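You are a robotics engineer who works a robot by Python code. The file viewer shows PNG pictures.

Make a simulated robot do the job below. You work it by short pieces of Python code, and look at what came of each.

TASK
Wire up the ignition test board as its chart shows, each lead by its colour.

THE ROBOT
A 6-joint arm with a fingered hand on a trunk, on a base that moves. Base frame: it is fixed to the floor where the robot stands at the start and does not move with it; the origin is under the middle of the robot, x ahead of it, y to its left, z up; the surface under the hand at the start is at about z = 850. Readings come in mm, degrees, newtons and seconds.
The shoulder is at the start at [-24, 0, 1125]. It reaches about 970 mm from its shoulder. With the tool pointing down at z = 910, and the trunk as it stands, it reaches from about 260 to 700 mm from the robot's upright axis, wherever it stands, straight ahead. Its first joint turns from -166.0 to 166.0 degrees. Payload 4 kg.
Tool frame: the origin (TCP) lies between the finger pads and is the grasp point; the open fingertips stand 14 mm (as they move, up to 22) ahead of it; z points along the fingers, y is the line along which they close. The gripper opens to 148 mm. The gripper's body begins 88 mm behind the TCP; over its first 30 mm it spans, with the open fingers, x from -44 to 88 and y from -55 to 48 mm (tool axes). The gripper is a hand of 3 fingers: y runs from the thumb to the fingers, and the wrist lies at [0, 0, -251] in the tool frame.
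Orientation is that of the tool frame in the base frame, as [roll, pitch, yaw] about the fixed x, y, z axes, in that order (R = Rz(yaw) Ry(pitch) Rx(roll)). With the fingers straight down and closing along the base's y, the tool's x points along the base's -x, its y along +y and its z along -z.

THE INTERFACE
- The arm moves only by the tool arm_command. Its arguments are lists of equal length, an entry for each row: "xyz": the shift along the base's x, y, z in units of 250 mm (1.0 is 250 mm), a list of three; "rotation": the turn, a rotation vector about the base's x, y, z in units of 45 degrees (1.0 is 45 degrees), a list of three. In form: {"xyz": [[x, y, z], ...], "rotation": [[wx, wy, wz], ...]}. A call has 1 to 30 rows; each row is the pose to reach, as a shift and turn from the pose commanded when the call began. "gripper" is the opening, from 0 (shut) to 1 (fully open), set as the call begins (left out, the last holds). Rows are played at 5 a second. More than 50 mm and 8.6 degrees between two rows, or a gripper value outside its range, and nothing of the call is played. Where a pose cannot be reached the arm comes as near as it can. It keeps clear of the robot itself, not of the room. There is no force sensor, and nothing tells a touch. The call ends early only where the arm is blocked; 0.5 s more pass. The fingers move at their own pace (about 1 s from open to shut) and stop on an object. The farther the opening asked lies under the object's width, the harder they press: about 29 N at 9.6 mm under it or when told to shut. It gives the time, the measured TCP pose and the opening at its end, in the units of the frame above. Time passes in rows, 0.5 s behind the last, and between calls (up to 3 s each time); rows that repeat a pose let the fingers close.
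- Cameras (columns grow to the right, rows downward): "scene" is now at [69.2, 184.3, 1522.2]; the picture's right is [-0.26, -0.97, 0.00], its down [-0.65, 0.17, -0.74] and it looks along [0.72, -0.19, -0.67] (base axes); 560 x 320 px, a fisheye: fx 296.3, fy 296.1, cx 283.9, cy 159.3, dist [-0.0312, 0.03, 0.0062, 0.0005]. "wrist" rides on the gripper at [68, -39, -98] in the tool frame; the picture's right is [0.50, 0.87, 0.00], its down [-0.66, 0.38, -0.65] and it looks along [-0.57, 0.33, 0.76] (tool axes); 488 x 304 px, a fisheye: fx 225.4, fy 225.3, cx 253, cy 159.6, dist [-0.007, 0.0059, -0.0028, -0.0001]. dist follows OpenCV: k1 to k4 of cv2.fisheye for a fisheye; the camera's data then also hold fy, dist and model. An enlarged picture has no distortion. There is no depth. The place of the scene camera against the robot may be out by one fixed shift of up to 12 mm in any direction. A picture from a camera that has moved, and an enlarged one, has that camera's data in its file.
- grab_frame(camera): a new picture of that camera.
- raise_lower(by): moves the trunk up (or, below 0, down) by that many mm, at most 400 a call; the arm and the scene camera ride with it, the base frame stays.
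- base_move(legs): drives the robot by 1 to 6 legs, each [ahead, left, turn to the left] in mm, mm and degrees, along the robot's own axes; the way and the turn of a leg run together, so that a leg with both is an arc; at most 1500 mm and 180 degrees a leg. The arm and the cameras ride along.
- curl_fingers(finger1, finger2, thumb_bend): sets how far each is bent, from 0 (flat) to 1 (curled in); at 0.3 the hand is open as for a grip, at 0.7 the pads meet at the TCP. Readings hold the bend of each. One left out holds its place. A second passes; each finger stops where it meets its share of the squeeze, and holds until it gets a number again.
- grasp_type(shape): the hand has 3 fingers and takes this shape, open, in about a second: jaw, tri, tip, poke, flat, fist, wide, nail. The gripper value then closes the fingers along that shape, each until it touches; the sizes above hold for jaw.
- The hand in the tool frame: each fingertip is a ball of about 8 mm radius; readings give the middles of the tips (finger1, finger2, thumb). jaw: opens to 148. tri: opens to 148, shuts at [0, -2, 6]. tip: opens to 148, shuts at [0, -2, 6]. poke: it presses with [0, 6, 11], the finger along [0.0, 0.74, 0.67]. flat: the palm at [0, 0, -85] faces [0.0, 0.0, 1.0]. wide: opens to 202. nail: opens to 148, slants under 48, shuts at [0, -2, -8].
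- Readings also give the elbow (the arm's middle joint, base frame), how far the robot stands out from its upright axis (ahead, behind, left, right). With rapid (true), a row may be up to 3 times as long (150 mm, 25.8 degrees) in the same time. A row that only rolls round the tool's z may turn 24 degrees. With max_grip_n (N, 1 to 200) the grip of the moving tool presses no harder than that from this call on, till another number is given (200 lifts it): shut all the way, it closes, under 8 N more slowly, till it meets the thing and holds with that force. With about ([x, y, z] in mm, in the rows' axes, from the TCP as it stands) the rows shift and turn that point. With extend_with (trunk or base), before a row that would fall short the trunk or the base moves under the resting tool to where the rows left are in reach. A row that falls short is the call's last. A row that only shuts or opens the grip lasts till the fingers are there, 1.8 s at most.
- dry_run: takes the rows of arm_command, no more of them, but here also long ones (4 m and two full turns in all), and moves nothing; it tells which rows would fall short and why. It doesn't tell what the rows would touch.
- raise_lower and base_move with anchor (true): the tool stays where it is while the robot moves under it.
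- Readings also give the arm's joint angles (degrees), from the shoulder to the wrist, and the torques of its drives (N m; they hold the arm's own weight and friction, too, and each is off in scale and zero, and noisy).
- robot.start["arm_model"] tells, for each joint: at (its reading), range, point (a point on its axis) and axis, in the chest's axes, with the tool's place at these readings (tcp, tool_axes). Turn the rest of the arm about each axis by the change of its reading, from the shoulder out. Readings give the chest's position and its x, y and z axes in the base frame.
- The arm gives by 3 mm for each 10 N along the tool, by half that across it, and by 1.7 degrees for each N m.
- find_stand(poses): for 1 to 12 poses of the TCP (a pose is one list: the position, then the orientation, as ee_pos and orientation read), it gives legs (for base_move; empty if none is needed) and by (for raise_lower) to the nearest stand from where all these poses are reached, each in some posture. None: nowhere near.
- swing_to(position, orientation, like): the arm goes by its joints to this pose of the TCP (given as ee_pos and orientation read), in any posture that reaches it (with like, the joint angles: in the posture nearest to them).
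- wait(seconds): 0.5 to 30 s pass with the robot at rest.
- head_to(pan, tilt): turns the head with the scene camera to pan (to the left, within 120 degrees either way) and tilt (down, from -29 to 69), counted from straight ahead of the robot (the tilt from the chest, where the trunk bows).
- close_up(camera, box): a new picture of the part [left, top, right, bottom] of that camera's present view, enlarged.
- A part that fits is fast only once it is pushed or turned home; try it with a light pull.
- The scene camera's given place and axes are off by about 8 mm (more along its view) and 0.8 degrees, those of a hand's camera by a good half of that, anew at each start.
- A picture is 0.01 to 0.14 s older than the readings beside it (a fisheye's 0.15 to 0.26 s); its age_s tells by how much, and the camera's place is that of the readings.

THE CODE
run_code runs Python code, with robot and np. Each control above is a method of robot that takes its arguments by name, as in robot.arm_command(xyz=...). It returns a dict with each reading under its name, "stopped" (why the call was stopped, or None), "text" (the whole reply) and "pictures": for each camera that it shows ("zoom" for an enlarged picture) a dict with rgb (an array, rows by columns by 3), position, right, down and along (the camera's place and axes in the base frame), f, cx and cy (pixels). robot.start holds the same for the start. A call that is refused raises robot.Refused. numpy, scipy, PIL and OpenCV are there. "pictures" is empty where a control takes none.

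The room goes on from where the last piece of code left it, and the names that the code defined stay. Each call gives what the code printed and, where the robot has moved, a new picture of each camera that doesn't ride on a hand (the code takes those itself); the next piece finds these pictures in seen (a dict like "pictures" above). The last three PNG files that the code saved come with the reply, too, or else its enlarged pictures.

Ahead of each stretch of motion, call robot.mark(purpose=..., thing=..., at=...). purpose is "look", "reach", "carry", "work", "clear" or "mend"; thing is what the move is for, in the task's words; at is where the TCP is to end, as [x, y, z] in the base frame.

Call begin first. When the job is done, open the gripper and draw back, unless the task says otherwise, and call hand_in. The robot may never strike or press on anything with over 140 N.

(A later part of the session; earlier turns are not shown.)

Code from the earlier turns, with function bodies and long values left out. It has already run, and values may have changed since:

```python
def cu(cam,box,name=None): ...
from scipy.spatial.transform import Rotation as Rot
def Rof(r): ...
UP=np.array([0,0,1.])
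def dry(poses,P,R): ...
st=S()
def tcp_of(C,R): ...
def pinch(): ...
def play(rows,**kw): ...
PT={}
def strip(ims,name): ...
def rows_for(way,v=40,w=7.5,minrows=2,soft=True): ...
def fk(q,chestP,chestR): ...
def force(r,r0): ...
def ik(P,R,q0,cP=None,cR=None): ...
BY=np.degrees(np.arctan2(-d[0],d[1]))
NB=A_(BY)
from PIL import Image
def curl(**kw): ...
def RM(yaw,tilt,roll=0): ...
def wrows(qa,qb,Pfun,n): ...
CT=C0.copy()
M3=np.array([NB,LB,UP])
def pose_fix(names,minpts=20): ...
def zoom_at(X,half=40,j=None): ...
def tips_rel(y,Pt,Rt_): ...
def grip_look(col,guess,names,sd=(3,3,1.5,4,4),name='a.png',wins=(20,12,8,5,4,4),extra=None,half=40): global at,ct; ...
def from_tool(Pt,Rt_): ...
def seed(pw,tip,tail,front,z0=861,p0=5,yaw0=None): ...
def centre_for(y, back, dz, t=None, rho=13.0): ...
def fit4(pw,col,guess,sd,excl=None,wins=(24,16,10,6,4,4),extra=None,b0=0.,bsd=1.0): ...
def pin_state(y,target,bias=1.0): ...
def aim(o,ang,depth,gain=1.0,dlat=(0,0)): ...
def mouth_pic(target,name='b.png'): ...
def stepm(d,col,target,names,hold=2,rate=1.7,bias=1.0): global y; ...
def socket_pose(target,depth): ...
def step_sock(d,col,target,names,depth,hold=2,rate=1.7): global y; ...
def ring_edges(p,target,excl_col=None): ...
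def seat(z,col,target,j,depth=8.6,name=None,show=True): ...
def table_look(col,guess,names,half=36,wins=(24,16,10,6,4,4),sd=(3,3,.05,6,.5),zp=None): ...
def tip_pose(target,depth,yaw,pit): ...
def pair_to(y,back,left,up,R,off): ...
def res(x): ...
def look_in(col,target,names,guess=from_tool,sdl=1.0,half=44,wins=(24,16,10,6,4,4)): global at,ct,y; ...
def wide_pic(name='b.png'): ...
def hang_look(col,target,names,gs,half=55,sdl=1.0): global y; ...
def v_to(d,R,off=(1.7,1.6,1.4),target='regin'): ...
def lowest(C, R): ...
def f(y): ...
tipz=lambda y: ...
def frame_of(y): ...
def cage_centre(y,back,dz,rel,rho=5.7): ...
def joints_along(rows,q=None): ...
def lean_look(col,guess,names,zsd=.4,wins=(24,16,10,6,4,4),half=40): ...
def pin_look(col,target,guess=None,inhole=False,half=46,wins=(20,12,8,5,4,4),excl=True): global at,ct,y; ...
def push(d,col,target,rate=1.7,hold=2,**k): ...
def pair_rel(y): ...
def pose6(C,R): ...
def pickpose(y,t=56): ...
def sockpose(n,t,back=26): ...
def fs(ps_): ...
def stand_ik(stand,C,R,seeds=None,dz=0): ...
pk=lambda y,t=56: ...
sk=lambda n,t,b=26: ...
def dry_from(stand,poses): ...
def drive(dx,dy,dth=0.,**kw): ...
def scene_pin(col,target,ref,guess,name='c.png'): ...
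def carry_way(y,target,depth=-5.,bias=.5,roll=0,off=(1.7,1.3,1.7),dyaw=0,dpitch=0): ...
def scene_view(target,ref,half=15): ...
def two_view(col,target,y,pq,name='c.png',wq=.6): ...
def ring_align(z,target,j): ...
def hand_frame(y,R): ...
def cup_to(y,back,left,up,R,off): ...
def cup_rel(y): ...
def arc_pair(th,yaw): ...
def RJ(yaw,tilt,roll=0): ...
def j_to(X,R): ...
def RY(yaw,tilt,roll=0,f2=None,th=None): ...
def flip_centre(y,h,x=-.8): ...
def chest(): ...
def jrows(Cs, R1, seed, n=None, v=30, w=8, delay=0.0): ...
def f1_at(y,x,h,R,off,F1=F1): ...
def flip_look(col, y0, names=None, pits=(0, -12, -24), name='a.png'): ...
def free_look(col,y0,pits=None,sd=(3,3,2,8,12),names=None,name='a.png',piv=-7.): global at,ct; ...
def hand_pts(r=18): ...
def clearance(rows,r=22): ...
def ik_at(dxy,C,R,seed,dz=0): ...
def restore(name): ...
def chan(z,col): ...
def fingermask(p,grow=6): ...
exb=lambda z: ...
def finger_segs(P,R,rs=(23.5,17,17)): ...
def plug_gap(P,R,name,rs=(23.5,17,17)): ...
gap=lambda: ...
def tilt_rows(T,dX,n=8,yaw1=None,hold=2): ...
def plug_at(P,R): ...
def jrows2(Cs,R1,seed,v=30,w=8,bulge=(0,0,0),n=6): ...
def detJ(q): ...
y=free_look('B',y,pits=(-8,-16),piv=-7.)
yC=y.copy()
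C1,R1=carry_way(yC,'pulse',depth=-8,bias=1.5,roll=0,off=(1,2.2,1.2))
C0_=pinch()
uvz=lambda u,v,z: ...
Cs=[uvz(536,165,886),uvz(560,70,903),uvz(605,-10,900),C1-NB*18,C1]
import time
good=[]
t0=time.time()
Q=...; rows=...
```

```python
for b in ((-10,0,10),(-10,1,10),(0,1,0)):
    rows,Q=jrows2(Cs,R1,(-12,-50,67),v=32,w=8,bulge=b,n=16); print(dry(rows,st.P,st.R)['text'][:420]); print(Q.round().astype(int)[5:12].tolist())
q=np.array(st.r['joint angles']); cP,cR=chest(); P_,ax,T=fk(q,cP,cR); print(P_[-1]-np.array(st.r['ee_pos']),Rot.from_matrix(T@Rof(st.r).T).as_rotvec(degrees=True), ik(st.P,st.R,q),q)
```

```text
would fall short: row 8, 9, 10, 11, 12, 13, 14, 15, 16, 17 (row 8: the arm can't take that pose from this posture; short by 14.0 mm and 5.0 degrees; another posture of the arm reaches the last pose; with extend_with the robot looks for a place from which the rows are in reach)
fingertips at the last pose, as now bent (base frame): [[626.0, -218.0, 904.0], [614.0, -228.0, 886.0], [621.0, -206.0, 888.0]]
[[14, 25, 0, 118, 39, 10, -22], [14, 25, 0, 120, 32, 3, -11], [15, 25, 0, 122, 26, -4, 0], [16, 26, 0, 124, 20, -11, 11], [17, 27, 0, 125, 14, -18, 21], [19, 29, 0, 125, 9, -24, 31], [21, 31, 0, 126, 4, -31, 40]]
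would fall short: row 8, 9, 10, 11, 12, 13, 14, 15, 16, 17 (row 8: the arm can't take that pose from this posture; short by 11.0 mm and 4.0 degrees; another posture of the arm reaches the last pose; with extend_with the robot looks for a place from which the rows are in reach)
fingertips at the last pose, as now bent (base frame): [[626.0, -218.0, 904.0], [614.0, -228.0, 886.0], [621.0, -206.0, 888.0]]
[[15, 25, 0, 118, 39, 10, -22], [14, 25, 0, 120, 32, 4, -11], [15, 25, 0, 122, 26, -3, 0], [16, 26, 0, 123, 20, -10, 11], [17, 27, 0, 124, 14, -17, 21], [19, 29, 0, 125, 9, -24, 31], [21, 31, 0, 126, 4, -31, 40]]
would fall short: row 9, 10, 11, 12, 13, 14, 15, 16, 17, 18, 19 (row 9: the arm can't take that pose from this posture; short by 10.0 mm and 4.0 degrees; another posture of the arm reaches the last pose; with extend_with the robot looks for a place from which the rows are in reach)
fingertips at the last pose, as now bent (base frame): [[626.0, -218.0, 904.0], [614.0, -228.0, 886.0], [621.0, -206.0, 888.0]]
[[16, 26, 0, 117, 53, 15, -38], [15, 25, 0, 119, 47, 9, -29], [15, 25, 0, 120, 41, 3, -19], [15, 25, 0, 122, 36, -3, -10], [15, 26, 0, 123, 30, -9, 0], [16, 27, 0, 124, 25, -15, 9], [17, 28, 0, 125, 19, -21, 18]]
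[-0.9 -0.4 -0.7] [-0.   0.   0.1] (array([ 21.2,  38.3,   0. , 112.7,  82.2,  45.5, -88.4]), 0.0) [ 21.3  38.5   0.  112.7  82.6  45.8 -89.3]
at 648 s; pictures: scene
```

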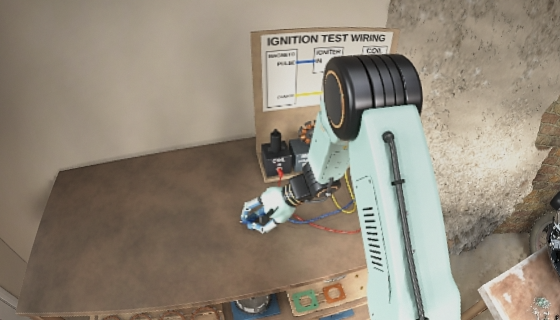

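```python
def biased(rows,Q,eps,width=20.):
    out=[]
    for (P,R),q in zip(rows,Q):
        P_,ax,T=fk(q,cP,cR); n_=np.cross(ax[4],ax[5]); n_/=np.linalg.norm(n_); w_=max(0,1-(abs(q[5])/width)**2)
        C=P+R@CT; R2=Rot.from_rotvec(n_*eps*w_,degrees=True).as_matrix()@R; out.append((tcp_of(C,R2),R2))
    return out
good=[]
for b in ((-10,1,10),(0,1,0),(-30,-1,30)):
    rows,Q=jrows2(Cs,R1,(-12,-50,67),v=32,w=8,bulge=b,n=16); res=[]
    for eps in (-2,-1.6,-1.2,-.9,-.6,-.3,.3,.6,.9,1.2,1.6,2):
        rw=biased(rows,Q,eps); t=dry(rw,st.P,st.R)['text']; ok=t.startswith('every'); res.append((eps,'OK' if ok else t[18:40].split('(')[0]))
        if ok: good.append((b,eps,rw,Q))
    print(b,res)
```

```text
(-10, 1, 10) [(-2, 'row 8, 9, 10, 11, 12 '), (-1.6, 'row 8, 9 '), (-1.2, 'row 8 '), (-0.9, 'OK'), (-0.6, 'OK'), (-0.3, 'row 8, 9, 10, 11, 12, '), (0.3, 'row 8, 9, 10, 11, 12, '), (0.6, 'row 8, 9, 10, 11, 12, '), (0.9, 'row 8, 9, 10, 11, 12, '), (1.2, 'row 8, 9, 10, 11, 12, '), (1.6, 'row 8, 9, 10, 11, 12, '), (2, 'row 8, 9, 10, 11, 12, ')]
(0, 1, 0) [(-2, 'row 9, 10, 11, 12, 13,'), (-1.6, 'row 9, 10, 11, 12 '), (-1.2, 'row 9 '), (-0.9, 'OK'), (-0.6, 'OK'), (-0.3, 'OK'), (0.3, 'row 9, 10, 11, 12, 13,'), (0.6, 'row 9, 10, 11, 12, 13,'), (0.9, 'row 9, 10, 11, 12, 13,'), (1.2, 'row 9, 10, 11, 12, 13,'), (1.6, 'row 9, 10, 11, 12, 13,'), (2, 'row 9, 10, 11, 12, 13,')]
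(-30, -1, 30) [(-2, 'row 9, 10, 11, 12, 13,'), (-1.6, 'row 9, 10, 11, 12 '), (-1.2, 'row 9, 10, 11, 12 '), (-0.9, 'OK'), (-0.6, 'OK'), (-0.3, 'OK'), (0.3, 'row 9, 10, 11, 12, 13,'), (0.6, 'row 9, 10, 11, 12, 13,'), (0.9, 'row 9, 10, 11, 12, 13,'), (1.2, 'row 9, 10, 11, 12, 13,'), (1.6, 'row 9, 10, 11, 12, 13,'), (2, 'row 9, 10, 11, 12, 13,')]
at 648 s; pictures: scene
```

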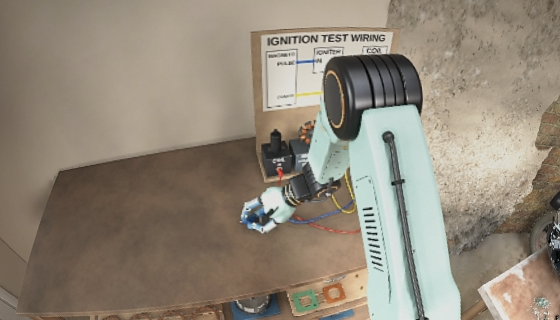

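```python
b,eps,rows,Q=[g for g in good if g[0]==(0,1,0) and g[1]==-.6][0]
print(Q.round().astype(int)[::3]); print(clearance(rows)); print([(min(plug_gap(P,R,'charge')),min(plug_gap(P,R,'coil'))) for P,R in rows[::2]])
print([lowest(P+R@CT,R) for P,R in rows[::3]])
print(np.array([plug_at(P,R) for P,R in rows[::2]]).round())
print([round(np.linalg.norm(P+R@CT-(PT['ignin']-NB*35))) for P,R in rows[::2]])
```

```text
[[ 21  36   0 113  80  43 -85]
 [ 17  28   0 115  64  26 -57]
 [ 15  25   0 119  47   9 -29]
 [ 15  26   0 123  30  -9   0]
 [ 18  30   0 125  13 -27  28]
 [ 24  38   0 123  -3 -45  56]
 [ 25  42   0 120  -9 -52  66]]
[110, 116, 121, 122, 121, 119, 113, 107, 102, 95, 87, 78, 69, 61, 47, 32, 22, 18, 17]
[(198.1, 98.7), (191.5, 95.2), (172.4, 96.7), (155.8, 85.2), (139.7, 64.6), (108.0, 52.8), (77.1, 57.0), (48.0, 64.6), (31.8, 53.1), (30.1, 49.1)]
[[61.0, 94.7, 20.3, 176.1], [105.2, 145.4, 48.8, 245.4], [118.5, 160.0, 52.4, 263.6], [103.8, 141.8, 40.4, 235.4], [80.0, 111.9, 27.8, 188.5], [49.9, 74.1, 20.4, 129.6], [40.5, 61.2, 21.8, 107.6]]
[[544. 198. 866.]
 [549. 171. 877.]
 [559. 136. 882.]
 [571.  97. 885.]
 [585.  61. 887.]
 [603.  27. 889.]
 [623.  -2. 892.]
 [649. -22. 891.]
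 [677. -27. 893.]
 [683. -27. 894.]]
[468, 443, 411, 377, 344, 310, 279, 256, 250, 250]
at 648 s; pictures: none, as the robot has not moved
```

```python
robot.mark(purpose="carry",thing="blue lead's second plug to MAGNETO PULSE",at=[float(v) for v in rows[-1][0]])
r=play(rows+[rows[-1]]); print(r['joint angles']); rF=r
if not r['stopped']: o,ang=pin_look('B','pulse')
```

```text
t 651.7 rows 20 pinch cmd [ 620.3 -217.4  894.3] meas-cmd [ 0.5 -0.9 -0.6] rot err [-0.1 -0.4  0.5] tips [[10.0, 4.7, 5.4], [-12.9, 7.7, 6.8], [-0.2, -11.9, 6.0]] [0.69, 0.66, 0.68]
[25.8, 42.0, 0.0, 120.3, -10.1, -52.8, 66.4]
fit [ 626.38 -219.34  893.67  -15.9    -1.34   -0.  ] sd [0.8  1.33 1.4  1.97 2.32 0.4 ] 61 0.23
ring pts 90 true-cmd [2.4 0.9 0.8]
f1,f2,thumb,centre from plug (ahead,left,up) [[0.3, 1.8, 11.6], [-6.9, -11.8, -5.8], [-6.2, 11.5, -4.0], [-4.0, 1.1, 1.4]]
pin tip (in,left,up) [-7.9   0.42 -1.05] axis (left,up) [ 1.22 -1.34]
at 652 s; pictures: scene, a.png
```

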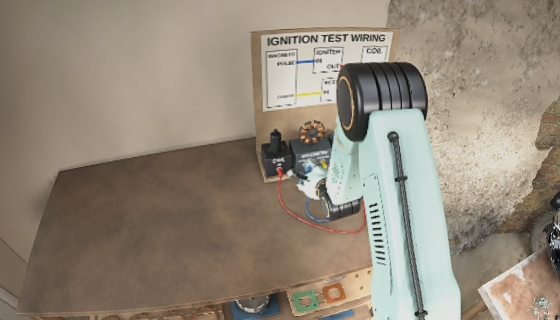

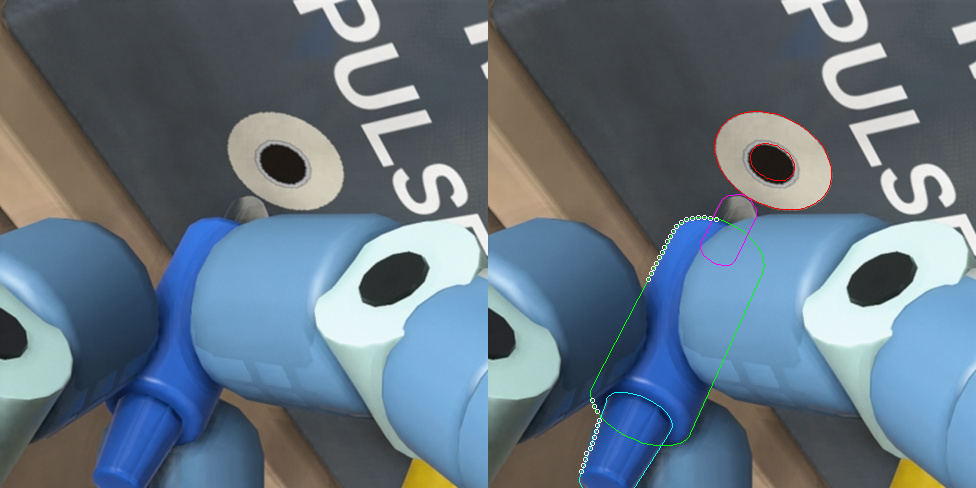

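```python
C,R=aim(np.array([-7.0,-0.3,-2.1]),np.array([1.0,-1.5]),-2.0)
rows=rows_for([(C,R)],v=4,w=2); r=play(rows+[rows[-1]]); print(force(r,rF))
o,ang=pin_look('B','pulse',half=36)
```

```text
t 652.5 rows 4 pinch cmd [ 625.3 -218.2  895.7] meas-cmd [ 0.6  0.3 -0.5] rot err [-0.4 -0.2  0.7] tips [[10.0, 4.7, 5.4], [-12.9, 7.7, 6.8], [-0.2, -11.9, 6.0]] [0.69, 0.66, 0.68]
[-0.3  0.2  0.3]
fit [ 631.54 -219.11  896.26  -16.59   -0.05   -0.01] sd [0.6  1.01 1.01 1.46 1.7  0.4 ] 78 0.21
ring pts 53 true-cmd [2.2 2.1 2. ]
f1,f2,thumb,centre from plug (ahead,left,up) [[0.2, 1.9, 11.6], [-7.0, -11.8, -5.6], [-6.3, 11.5, -4.0], [-4.1, 1.2, 1.4]]
pin tip (in,left,up) [-3.02  1.9   2.02] axis (left,up) [ 0.53 -0.05]
at 653 s; pictures: scene, a.png
```

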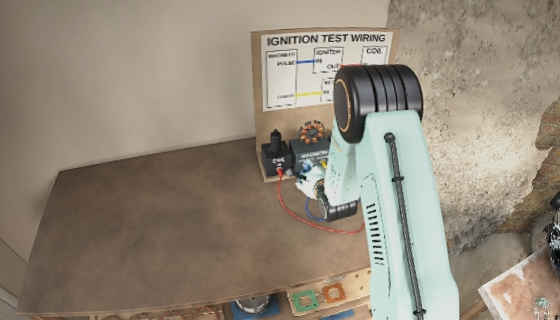

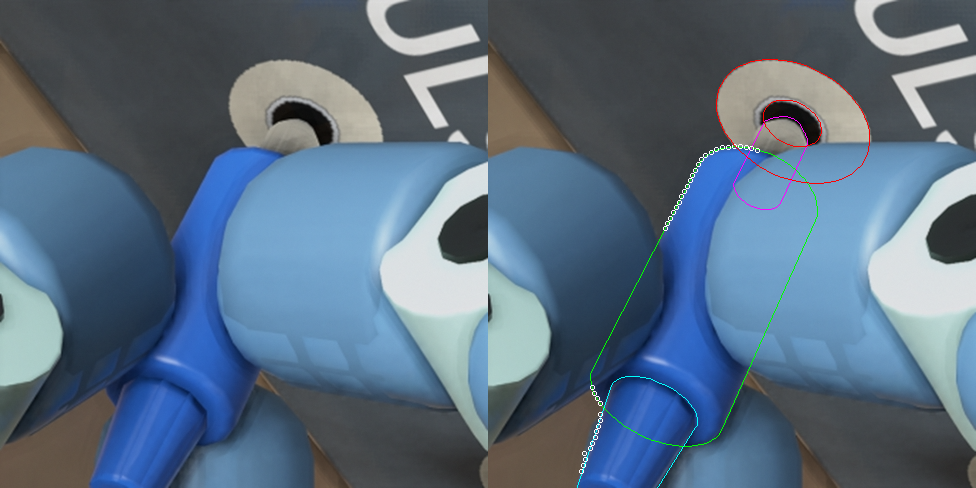

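```python
robot.mark(purpose="work",thing="blue lead's second plug into MAGNETO PULSE",at=[float(v) for v in st.P+NB*5])
P0=st.P.copy(); way=[(.6,-.6,-.4),(1.9,-.7,-.5),(3.4,-.7,-.5),(5,-.7,-.5),(5,-.7,-.5),(5,-.7,-.5)]
r=play([(P0+M3.T@np.array(w),st.R) for w in way]); print('force',force(r,rF))
o,ang=pin_look('B','pulse',inhole=True,half=40)
```

```text
t 654.0 rows 6 pinch cmd [ 629.8 -220.3  895.2] meas-cmd [-0.9  0.2 -1.1] rot err [-0.4 -0.2  0.7] tips [[10.0, 4.7, 5.4], [-12.9, 7.7, 6.8], [-0.2, -11.9, 6.0]] [0.69, 0.66, 0.68]
force [ 1.1 -0.   2.1]
fit [ 635.55 -221.83  894.09  -17.36    0.24    0.06] sd [0.36 0.58 0.57 0.9  1.08 0.42] 77 0.2
ring pts 46 true-cmd [2.  1.6 0.6]
f1,f2,thumb,centre from plug (ahead,left,up) [[0.4, 2.2, 11.9], [-6.8, -11.5, -5.3], [-6.3, 11.8, -3.7], [-3.9, 1.5, 1.7]]
pin tip (in,left,up) [ 1.61  0.19 -0.03] axis (left,up) [-0.24  0.24]
at 654 s; pictures: scene, a.png
```

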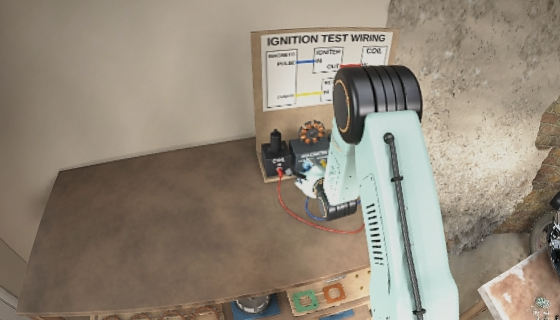

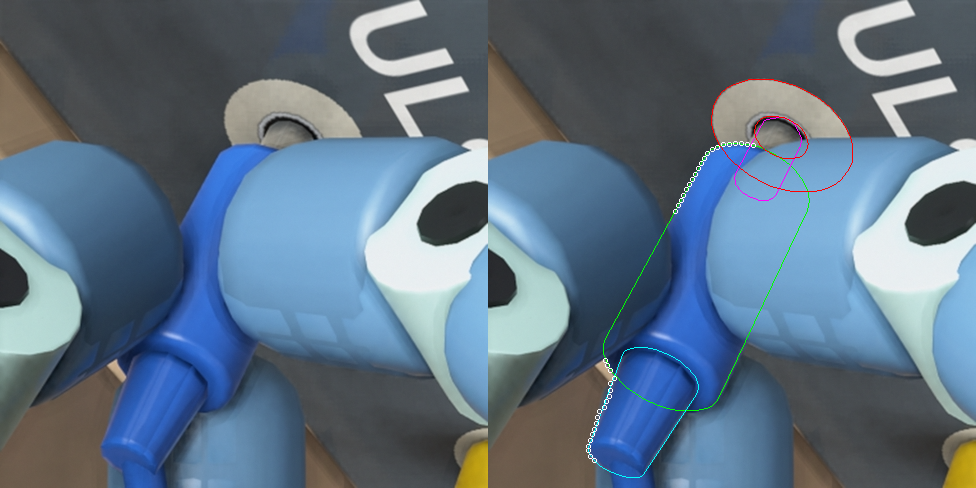

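```python
o,ang=push([6.0,0,0.2],'B','pulse',rate=1.0,hold=2,half=40)
```

```text
t 655.9 rows 9 pinch cmd [ 635.6 -222.1  895.4] meas-cmd [-2.3  0.  -0.2] rot err [-0.3 -0.   0.7] tips [[8.3, 3.4, 5.5], [-13.5, 6.0, 7.2], [-0.2, -11.9, 6.0]] [0.7, 0.66, 0.68]
force [ 6.  -0.3 -0.1] lag [-2.2 -0.6 -0.2]
fit [ 637.81 -223.36  893.97  -14.96    0.84    0.18] sd [0.45 0.76 0.77 1.31 1.55 0.6 ] 76 0.53
ring pts 39 true-cmd [-0.6  1.7  2. ]
f1,f2,thumb,centre from plug (ahead,left,up) [[0.7, 3.4, 11.6], [-6.6, -9.2, -4.9], [-4.9, 12.9, -1.9], [-2.9, 2.5, 3.5]]
pin tip (in,left,up) [4.2  0.29 0.07] axis (left,up) [2.16 0.84]
at 656 s; pictures: scene, a.png
```

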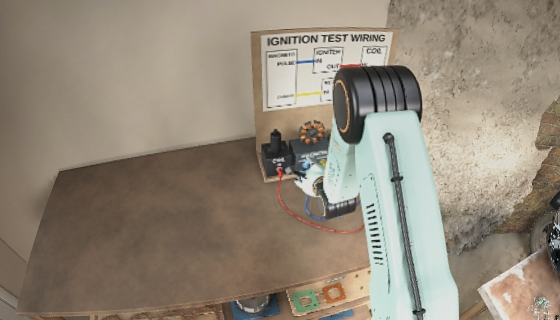

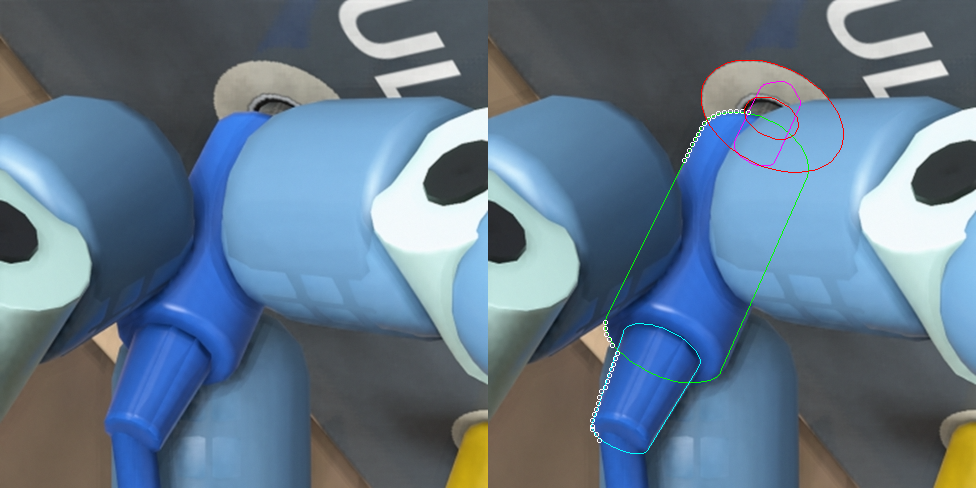

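```python
wide_pic('b.png'); z=cu('scene',[270,150,370,250],'c.png')
for ro in (13,0,-13):
    Rc=RM(BY,69,ro); yt=tip_pose('pulse',3.8,0,0); Cc=cup_to(yt,15.8,0,-1,Rc,(1.2,1.5,1.2))
    rows=rows_for([(Cc,Rc)],v=5,w=3.5); print(ro,M3@(Cc-pinch()),len(rows),clearance(rows,18.5),joints_along(rows)[-1],[min(plug_gap(P,R,'charge',(18.5,18.5,18.5))) for P,R in rows[::3]],lowest(Cc,Rc))
```

```text
13 [-13.4  -2.2   0.5] 7 [4, 8, 12, 15, 17, 18, 18] [29, 46, 0, 120, -19, -63, 80, 0.0] [23.5, 27.2, 28.0] [28.7, 44.4, 8.0, 77.4]
0 [-13.4  -1.5   0.6] 6 [5, 10, 15, 17, 18, 18] [26, 45, 0, 120, -11, -62, 65, 0.0] [23.5, 25.6] [30.0, 46.1, 18.8, 80.2]
-13 [-13.4  -0.9   0.5] 8 [4, 7, 10, 13, 16, 17, 18, 18] [23, 45, 0, 121, -2, -63, 50, 0.0] [23.1, 24.4, 25.0] [28.7, 44.5, 7.8, 77.5]
at 656 s; pictures: b.png, c.png
```

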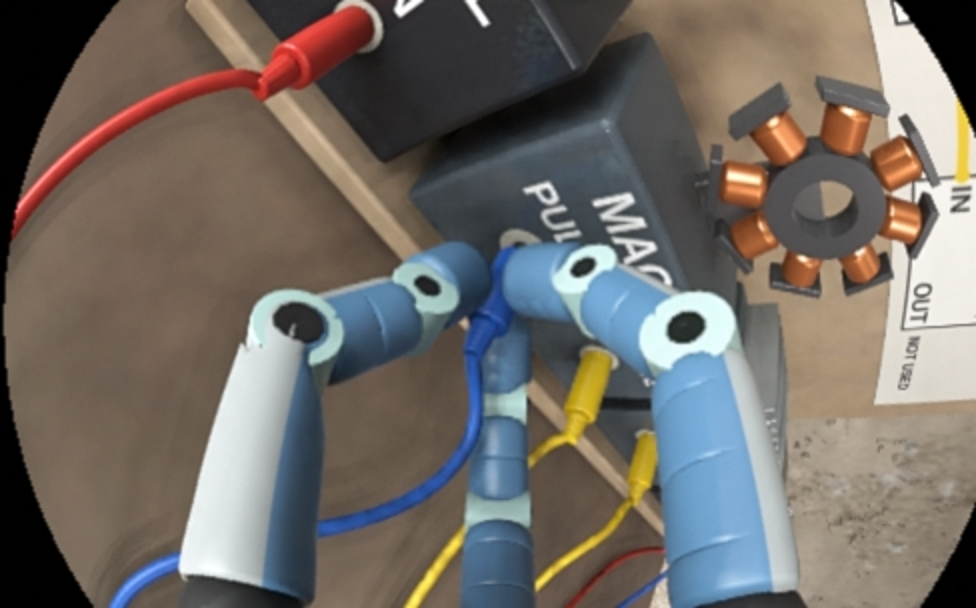

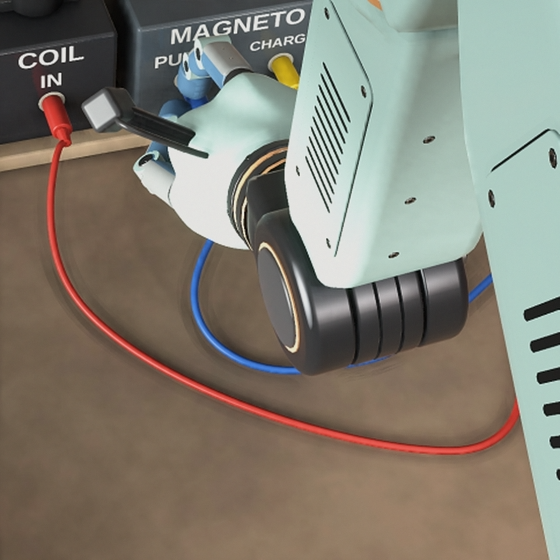

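```python
Rc=RM(BY,69,11); yt=tip_pose('pulse',3.5,0,-1); Cc=cup_to(yt,16,0,-1,Rc,(1.4,1.3,1.1))
rows=rows_for([(Cc,Rc)],v=5,w=3.5)
robot.mark(purpose="work",thing="blue lead's second plug into MAGNETO PULSE",at=[float(v) for v in rows[-1][0]])
r=play([(st.P-NB*0.3,st.R)]+rows+[rows[-1]],gripper=21/148,max_grip_n=200); rF=r
o,ang=pin_look('B','pulse',guess=tip_pose('pulse',3.5,0,0),inhole=True,half=44); cup_rel(y)
```

```text
t 658.5 rows 9 pinch cmd [ 621.6 -219.7  896.6] meas-cmd [ 0.8  0.8 -0.8] rot err [-0.2 -0.2  0.5] tips [[15.9, 10.6, 5.0], [-16.1, 9.1, 5.8], [0.2, -17.3, 5.9]] [0.64, 0.64, 0.64]
fit [ 637.65 -222.09  893.95  -17.94    0.72    0.03] sd [0.33 0.33 0.39 0.34 0.56 0.25] 196 0.36
ring pts 47 true-cmd [2.6 1.7 1.9]
f1,f2,thumb,centre from plug (ahead,left,up) [[-7.2, -5.4, 22.3], [-16.6, -15.0, -6.7], [-16.9, 15.3, -0.1], [-13.4, -0.9, 4.8]]
pin tip (in,left,up) [3.69 0.34 0.  ] axis (left,up) [-0.82  0.72]
closed pair would be [-14.9  -0.    0.9]
at 659 s; pictures: scene, a.png
```

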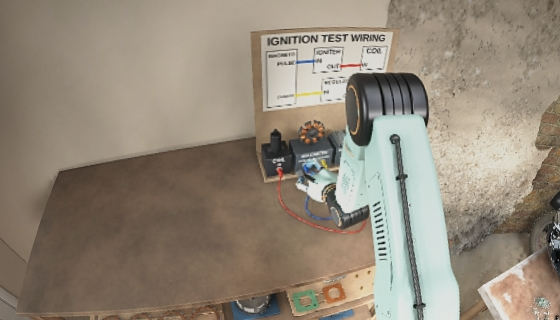

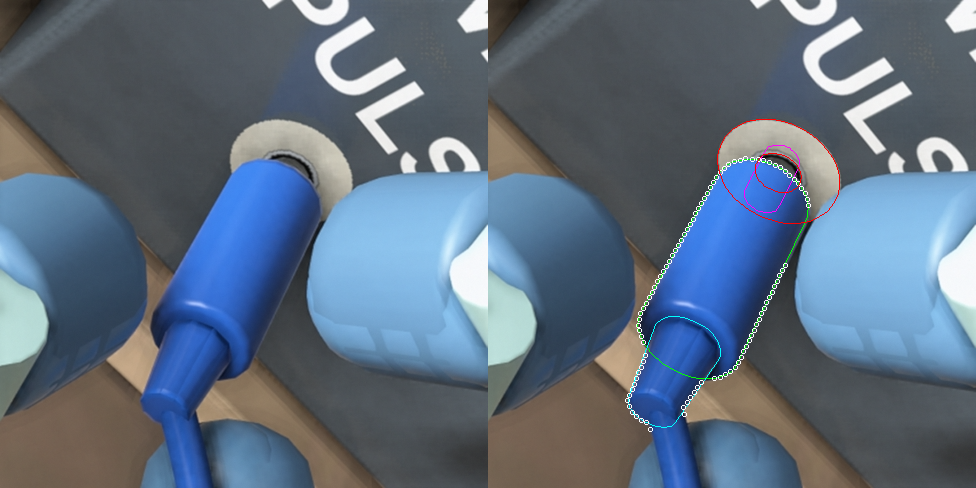

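```python
a,l,u_=hand_frame(y,st.Rt); d=-1.0*a-1.9*u_
r=play([(st.P+d*.7,st.R),(st.P+d,st.R)])
curl(finger1=.675,finger2=.70,thumb_bend=.70)
o,ang=pin_look('B','pulse',guess=y,inhole=True,half=44); cup_rel(y)
```

```text
t 659.1 rows 2 pinch cmd [ 620.7 -219.1  894.8] meas-cmd [-0.3 -0.6 -0. ] rot err [-0.2 -0.2  0.4] tips [[15.9, 10.6, 5.0], [-16.1, 9.1, 5.8], [0.2, -17.3, 5.9]] [0.64, 0.64, 0.64]
660.4 [[11.7, 7.0, 5.2], [-8.5, 5.8, 6.7], [-0.1, -7.3, 5.7]] [0.67, 0.68, 0.7] force [ 2.5  0.2 -0.4]
fit [ 637.8  -223.64  894.79  -14.72   -1.63    0.03] sd [0.84 0.95 1.29 1.86 3.44 0.38] 67 0.22
ring pts 54 true-cmd [1.8 1.5 2.2]
f1,f2,thumb,centre from plug (ahead,left,up) [[-12.3, -1.2, 14.6], [-16.9, -6.7, -4.4], [-17.2, 8.4, -0.5], [-15.9, 1.6, 1.7]]
pin tip (in,left,up) [ 4.27  0.11 -0.04] axis (left,up) [ 2.4  -1.63]
closed pair would be [-17.2   1.9  -2.7]
at 661 s; pictures: scene, a.png
```

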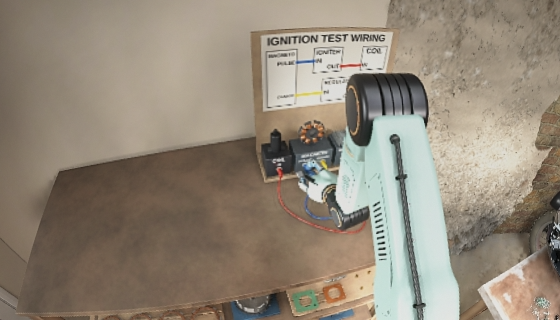

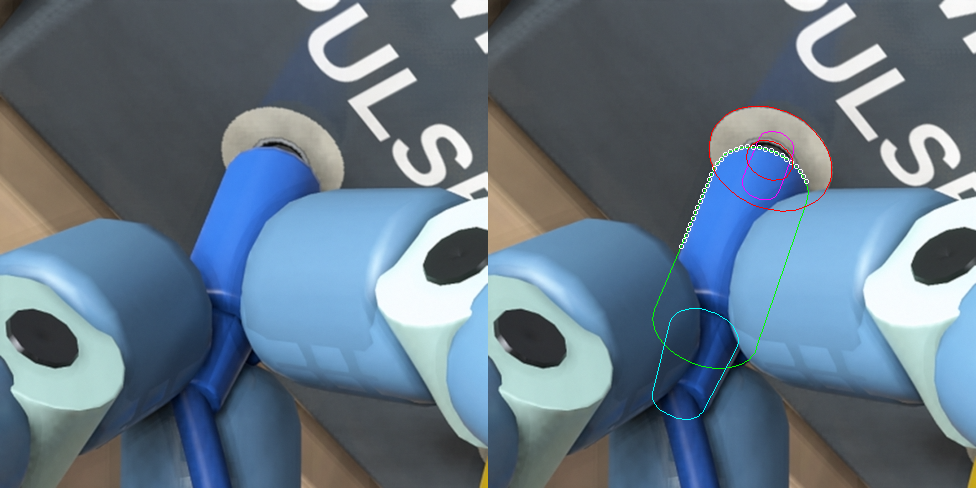

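```python
P0=st.P.copy(); way=[(1.2,-.1,-.9),(2.6,-.2,-1.8),(4.1,-.2,-2.2),(5.6,-.2,-2.3),(7,-.2,-2.3),(7,-.2,-2.3),(7,-.2,-2.3)]
r=play([(P0+M3.T@np.array(w),st.R) for w in way]); print('force',force(r,rF))
o,ang=pin_look('B','pulse',guess=tip_pose('pulse',5.5,0,-1),inhole=True,half=44); cup_rel(y)
```

```text
t 662.5 rows 7 pinch cmd [ 627.4 -221.4  892.5] meas-cmd [-1.9  0.4 -1.3] rot err [-0.2 -0.   0.5] tips [[12.4, 5.3, 4.5], [-7.4, 0.2, 4.4], [-0.6, -11.6, 6.1]] [0.67, 0.71, 0.68]
force [ 8.1  1.2 -0.1]
fit [ 638.99 -221.89  895.39  -19.59   -3.37    0.07] sd [0.52 0.52 0.65 0.86 1.3  0.39] 79 0.34
ring pts 45 true-cmd [-1.   1.5  1.2]
f1,f2,thumb,centre from plug (ahead,left,up) [[-9.4, -2.5, 10.9], [-15.3, -4.8, -8.6], [-14.6, 8.7, -6.6], [-12.1, -1.8, -2.4]]
pin tip (in,left,up) [ 4.86  0.31 -0.09] axis (left,up) [-2.47 -3.37]
closed pair would be [-13.4  -2.2  -6.1]
at 662 s; pictures: scene, a.png
```

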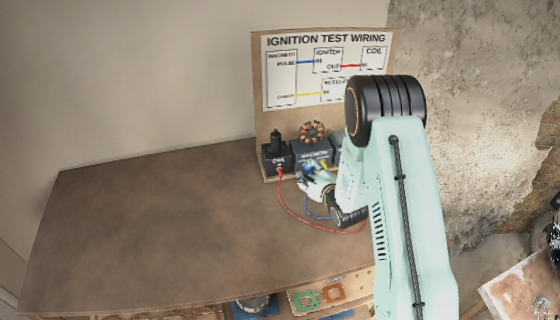

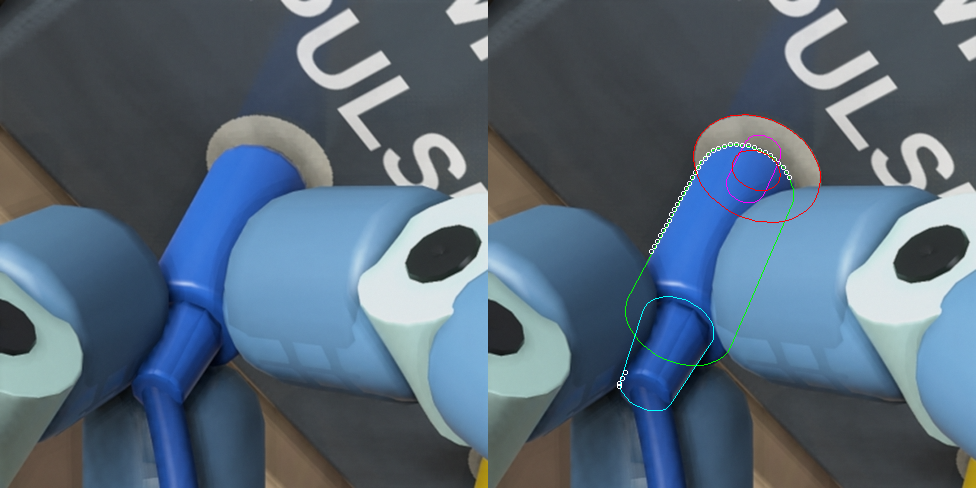

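```python
P0=st.P.copy(); way=[(.8,.6,.7),(2,1,1.2),(3.5,1.1,1.3),(5,1.1,1.3),(5,1.1,1.3),(5,1.1,1.3)]
r=play([(P0+M3.T@np.array(w),st.R) for w in way]); print('force',force(r,rF))
o,ang=pin_look('B','pulse',guess=tip_pose('pulse',8.0,0,-1),inhole=True,half=44); cup_rel(y)
```

```text
t 663.9 rows 6 pinch cmd [ 632.5 -221.8  893.8] meas-cmd [-3.4  1.2 -0.8] rot err [-0.2  0.1  0.6] tips [[10.4, 9.2, 7.2], [-8.0, 9.3, 7.0], [0.2, -8.1, 5.8]] [0.66, 0.68, 0.7]
force [11.4 -0.1  1. ]
fit [ 642.31 -223.61  895.42  -17.97   -3.39    0.03] sd [0.53 0.61 0.74 1.27 1.74 0.39] 72 0.28
ring pts 32 true-cmd [-3.1  2.1  0.9]
f1,f2,thumb,centre from plug (ahead,left,up) [[-7.6, -4.0, 10.3], [-12.3, -10.5, -6.2], [-14.6, 8.5, -3.8], [-13.0, 0.9, -1.5]]
pin tip (in,left,up) [ 8.56  0.24 -0.07] axis (left,up) [-0.85 -3.39]
closed pair would be [-14.3   0.5  -5.7]
at 664 s; pictures: scene, a.png
```

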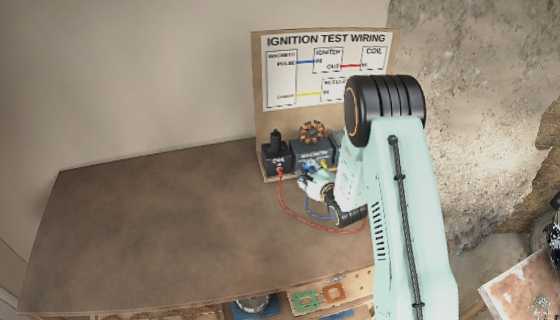

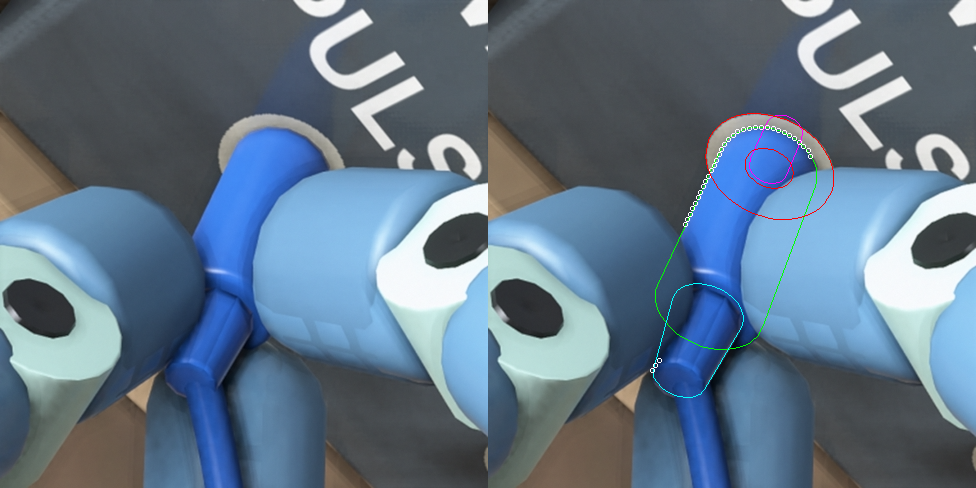

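```python
P0=st.P.copy(); way=[(1.3,0,.2),(2.5,0,.3),(2.5,0,.3),(2.5,0,.3)]
r=play([(P0+M3.T@np.array(w),st.R) for w in way]); print('force',force(r,rF))
o,ang=pin_look('B','pulse',guess=tip_pose('pulse',8.8,0,-1),inhole=True,half=44); cup_rel(y)
```

```text
t 665.2 rows 4 pinch cmd [ 634.8 -222.5  894.1] meas-cmd [-2.6  1.4 -1. ] rot err [-0.3  0.1  0.7] tips [[15.0, 3.2, 4.7], [-8.3, -5.9, 4.1], [0.5, -9.8, 5.6]] [0.68, 0.72, 0.69]
force [ 4.3 -2.1  1.9]
fit [ 642.61 -223.75  894.89  -18.19   -2.35   -0.2 ] sd [0.59 0.61 0.74 0.88 1.35 0.47] 76 0.31
ring pts 26 true-cmd [-3.2  1.2 -0.7]
f1,f2,thumb,centre from plug (ahead,left,up) [[-7.6, 2.1, 12.9], [-16.0, 2.4, -10.7], [-13.1, 9.2, -4.4], [-10.9, -0.1, -2.0]]
pin tip (in,left,up) [ 8.9   0.12 -0.21] axis (left,up) [-1.07 -2.35]
closed pair would be [-12.3  -0.4  -6. ]
at 665 s; pictures: scene, a.png
```

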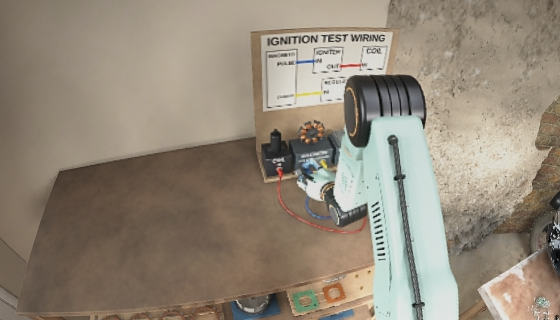

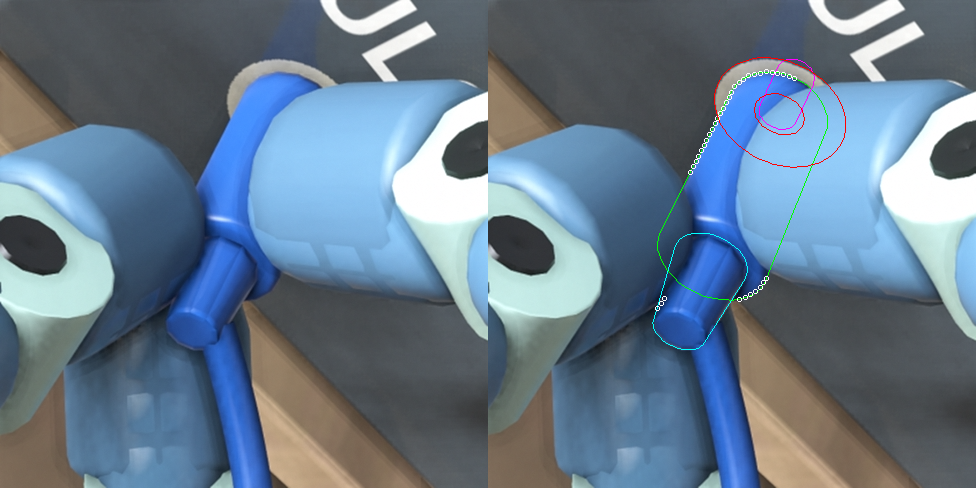

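```python
wide_pic('b.png'); z=cu('wrist',[170,110,330,270],'c.png')
```

```text
at 665 s; pictures: b.png, c.png
```

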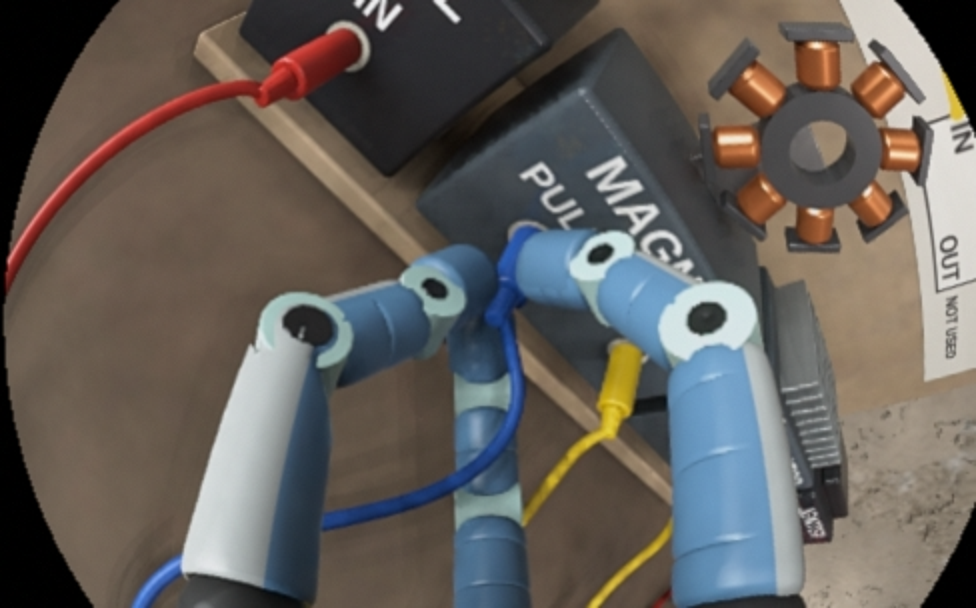

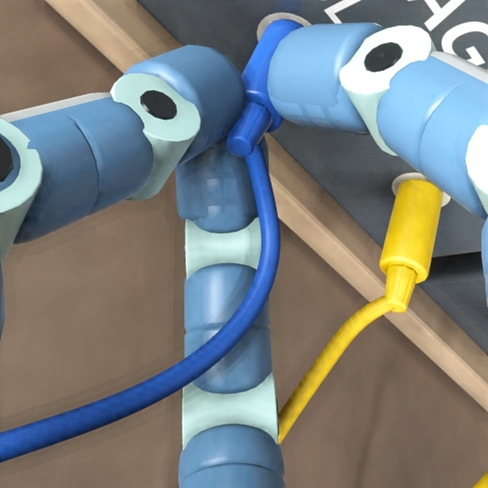

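```python
P0=st.P.copy(); Pend=P0-NB*32+UP*28
robot.mark(purpose="clear",thing="blue lead's second plug in MAGNETO PULSE",at=[float(v) for v in Pend])
way=[(-2,0,0),(-3.5,0,0),(-5,0,.3),(-8,0,.6),(-13,0,1.5),(-19,0,4),(-25,0,9),(-29,0,17),(-31.5,0,25),(-32,0,28),(-32,0,28)]
r=play([(P0+M3.T@np.array(w),st.R) for w in way],gripper=30/148); print('force',force(r,rF))
j=np.zeros(6); z=zoom_at(PT['pulse']-NB*14,36); x,im=seat(z,'B','pulse',j); strip([Image.fromarray(z['rgb']),im],'a.png'); wide_pic('b.png')
```

```text
t 667.7 rows 11 pinch cmd [ 604.3 -213.1  922.1] meas-cmd [ 0.7 -0.3 -0.8] rot err [-0.2 -0.2  0.4] tips [[20.4, 11.2, 5.9], [-19.8, 11.5, 5.9], [-0.3, -22.1, 6.1]] [0.62, 0.62, 0.61]
force [-0.5  0.6  0.4]
pulse depth,left,up,yaw,pitch,bias [ 8.84 -0.09  0.02  1.11 -3.93  0.37] ring pts 51
at 668 s; pictures: scene, a.png, b.png
```

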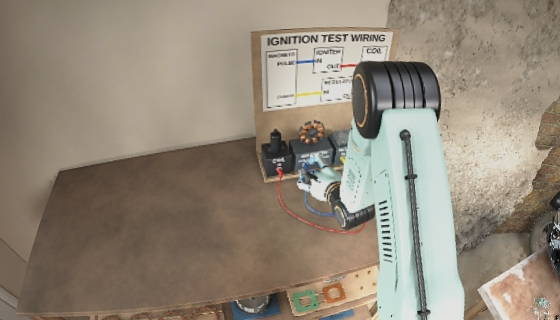

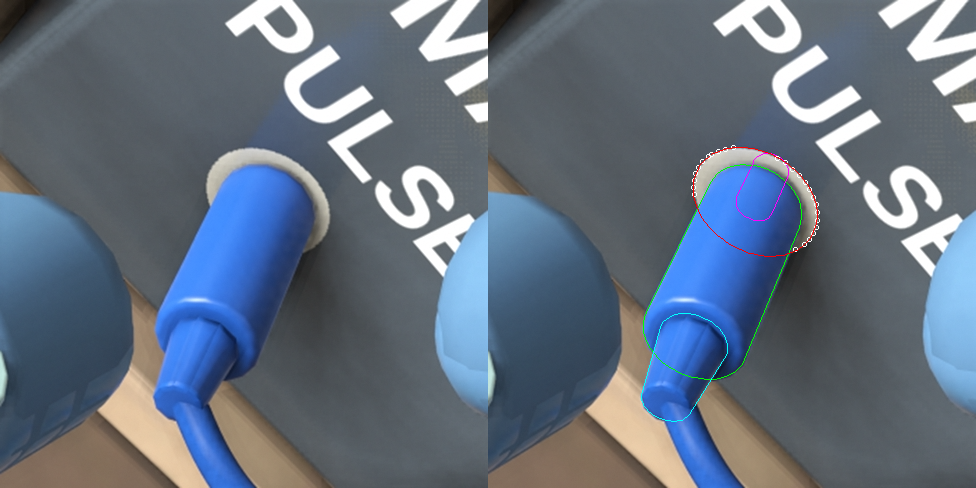

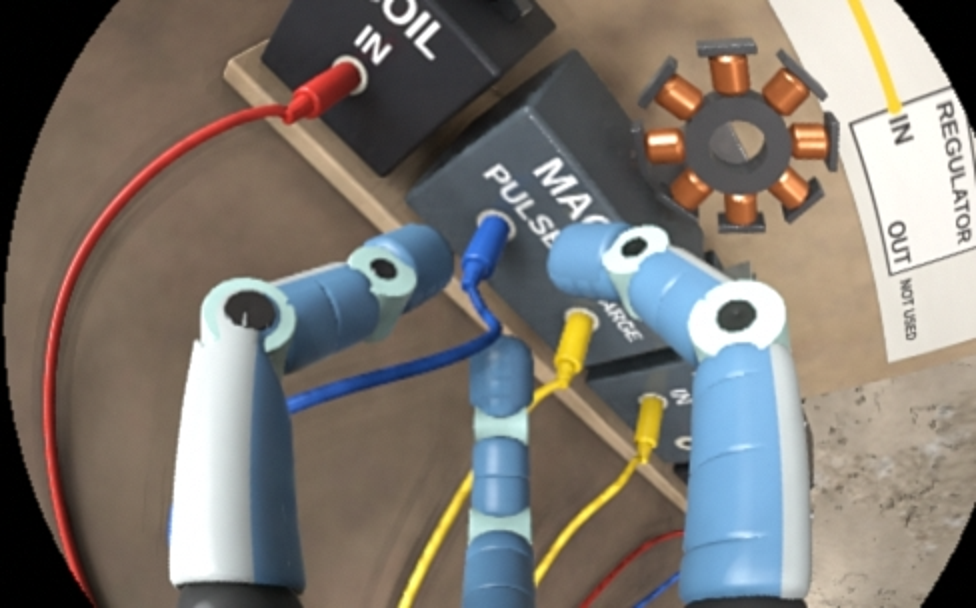

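```python
z=cu('wrist',[190,120,300,230],'c.png'); z2=cu('scene',[285,160,345,220],'b.png')
W=st.P+np.array(st.r['fingertips'])@st.R.T; print((W@M3.T).round(), M3@PT['pulse'])
```

```text
[[648. -29. 944.]
 [636. -43. 908.]
 [636.  -5. 915.]] [692.7 -25.2 894.2]
at 668 s; pictures: c.png, b.png
```

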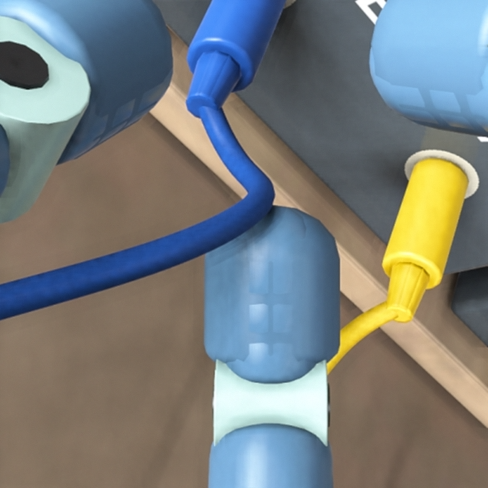

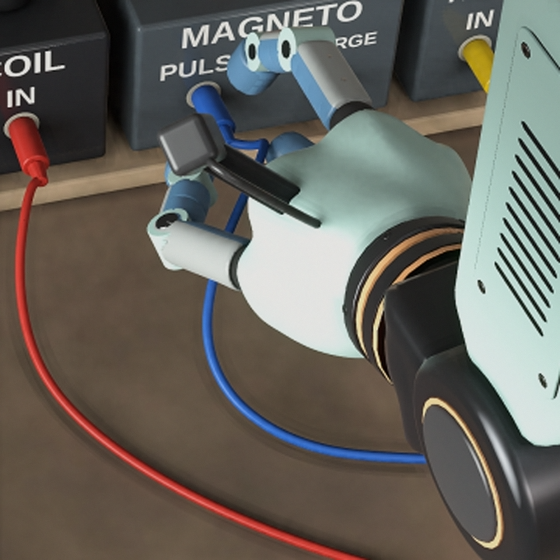

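```python
P0=st.P.copy(); way=[(-1,-1,-.5),(-4,-2,-1),(-8,-3,-1),(-12,-3,0),(-14,-3,1),(-14,-3,1)]
rows=[(P0+M3.T@np.array(w),st.R) for w in way]; print([plug_gap(P,R,'charge',(36,36,36)) for P,R in rows[::2]],lowest(pinch(),st.R))
robot.mark(purpose="clear",thing="blue lead's cord",at=[float(v) for v in rows[-1][0]])
r=play(rows,gripper=56/148); print('force',force(r,rF))
wide_pic('b.png'); z2=cu('scene',[285,160,345,220],'c.png')
z=zoom_at(PT['pulse']-NB*14,32); x,im=seat(z,'B','pulse',j); strip([Image.fromarray(z['rgb']),im],'a.png')
```

```text
[[64.7, 26.1, 83.0], [64.7, 29.4, 83.1], [67.7, 34.2, 85.6]] [55.2, 71.0, 35.8, 104.4]
t 669.3 rows 6 pinch cmd [ 590.  -211.8  923.1] meas-cmd [-0.5  0.  -1.4] rot err [-0.2 -0.2  0.7] tips [[31.2, 18.1, 6.2], [-32.2, 18.0, 6.2], [-0.3, -35.9, 6.3]] [0.55, 0.55, 0.55]
force [ 1.8  0.1 -2.2]
pulse depth,left,up,yaw,pitch,bias [ 8.66 -0.01  0.01  0.92 -2.78 -0.01] ring pts 53
at 669 s; pictures: scene, b.png, c.png, a.png
```

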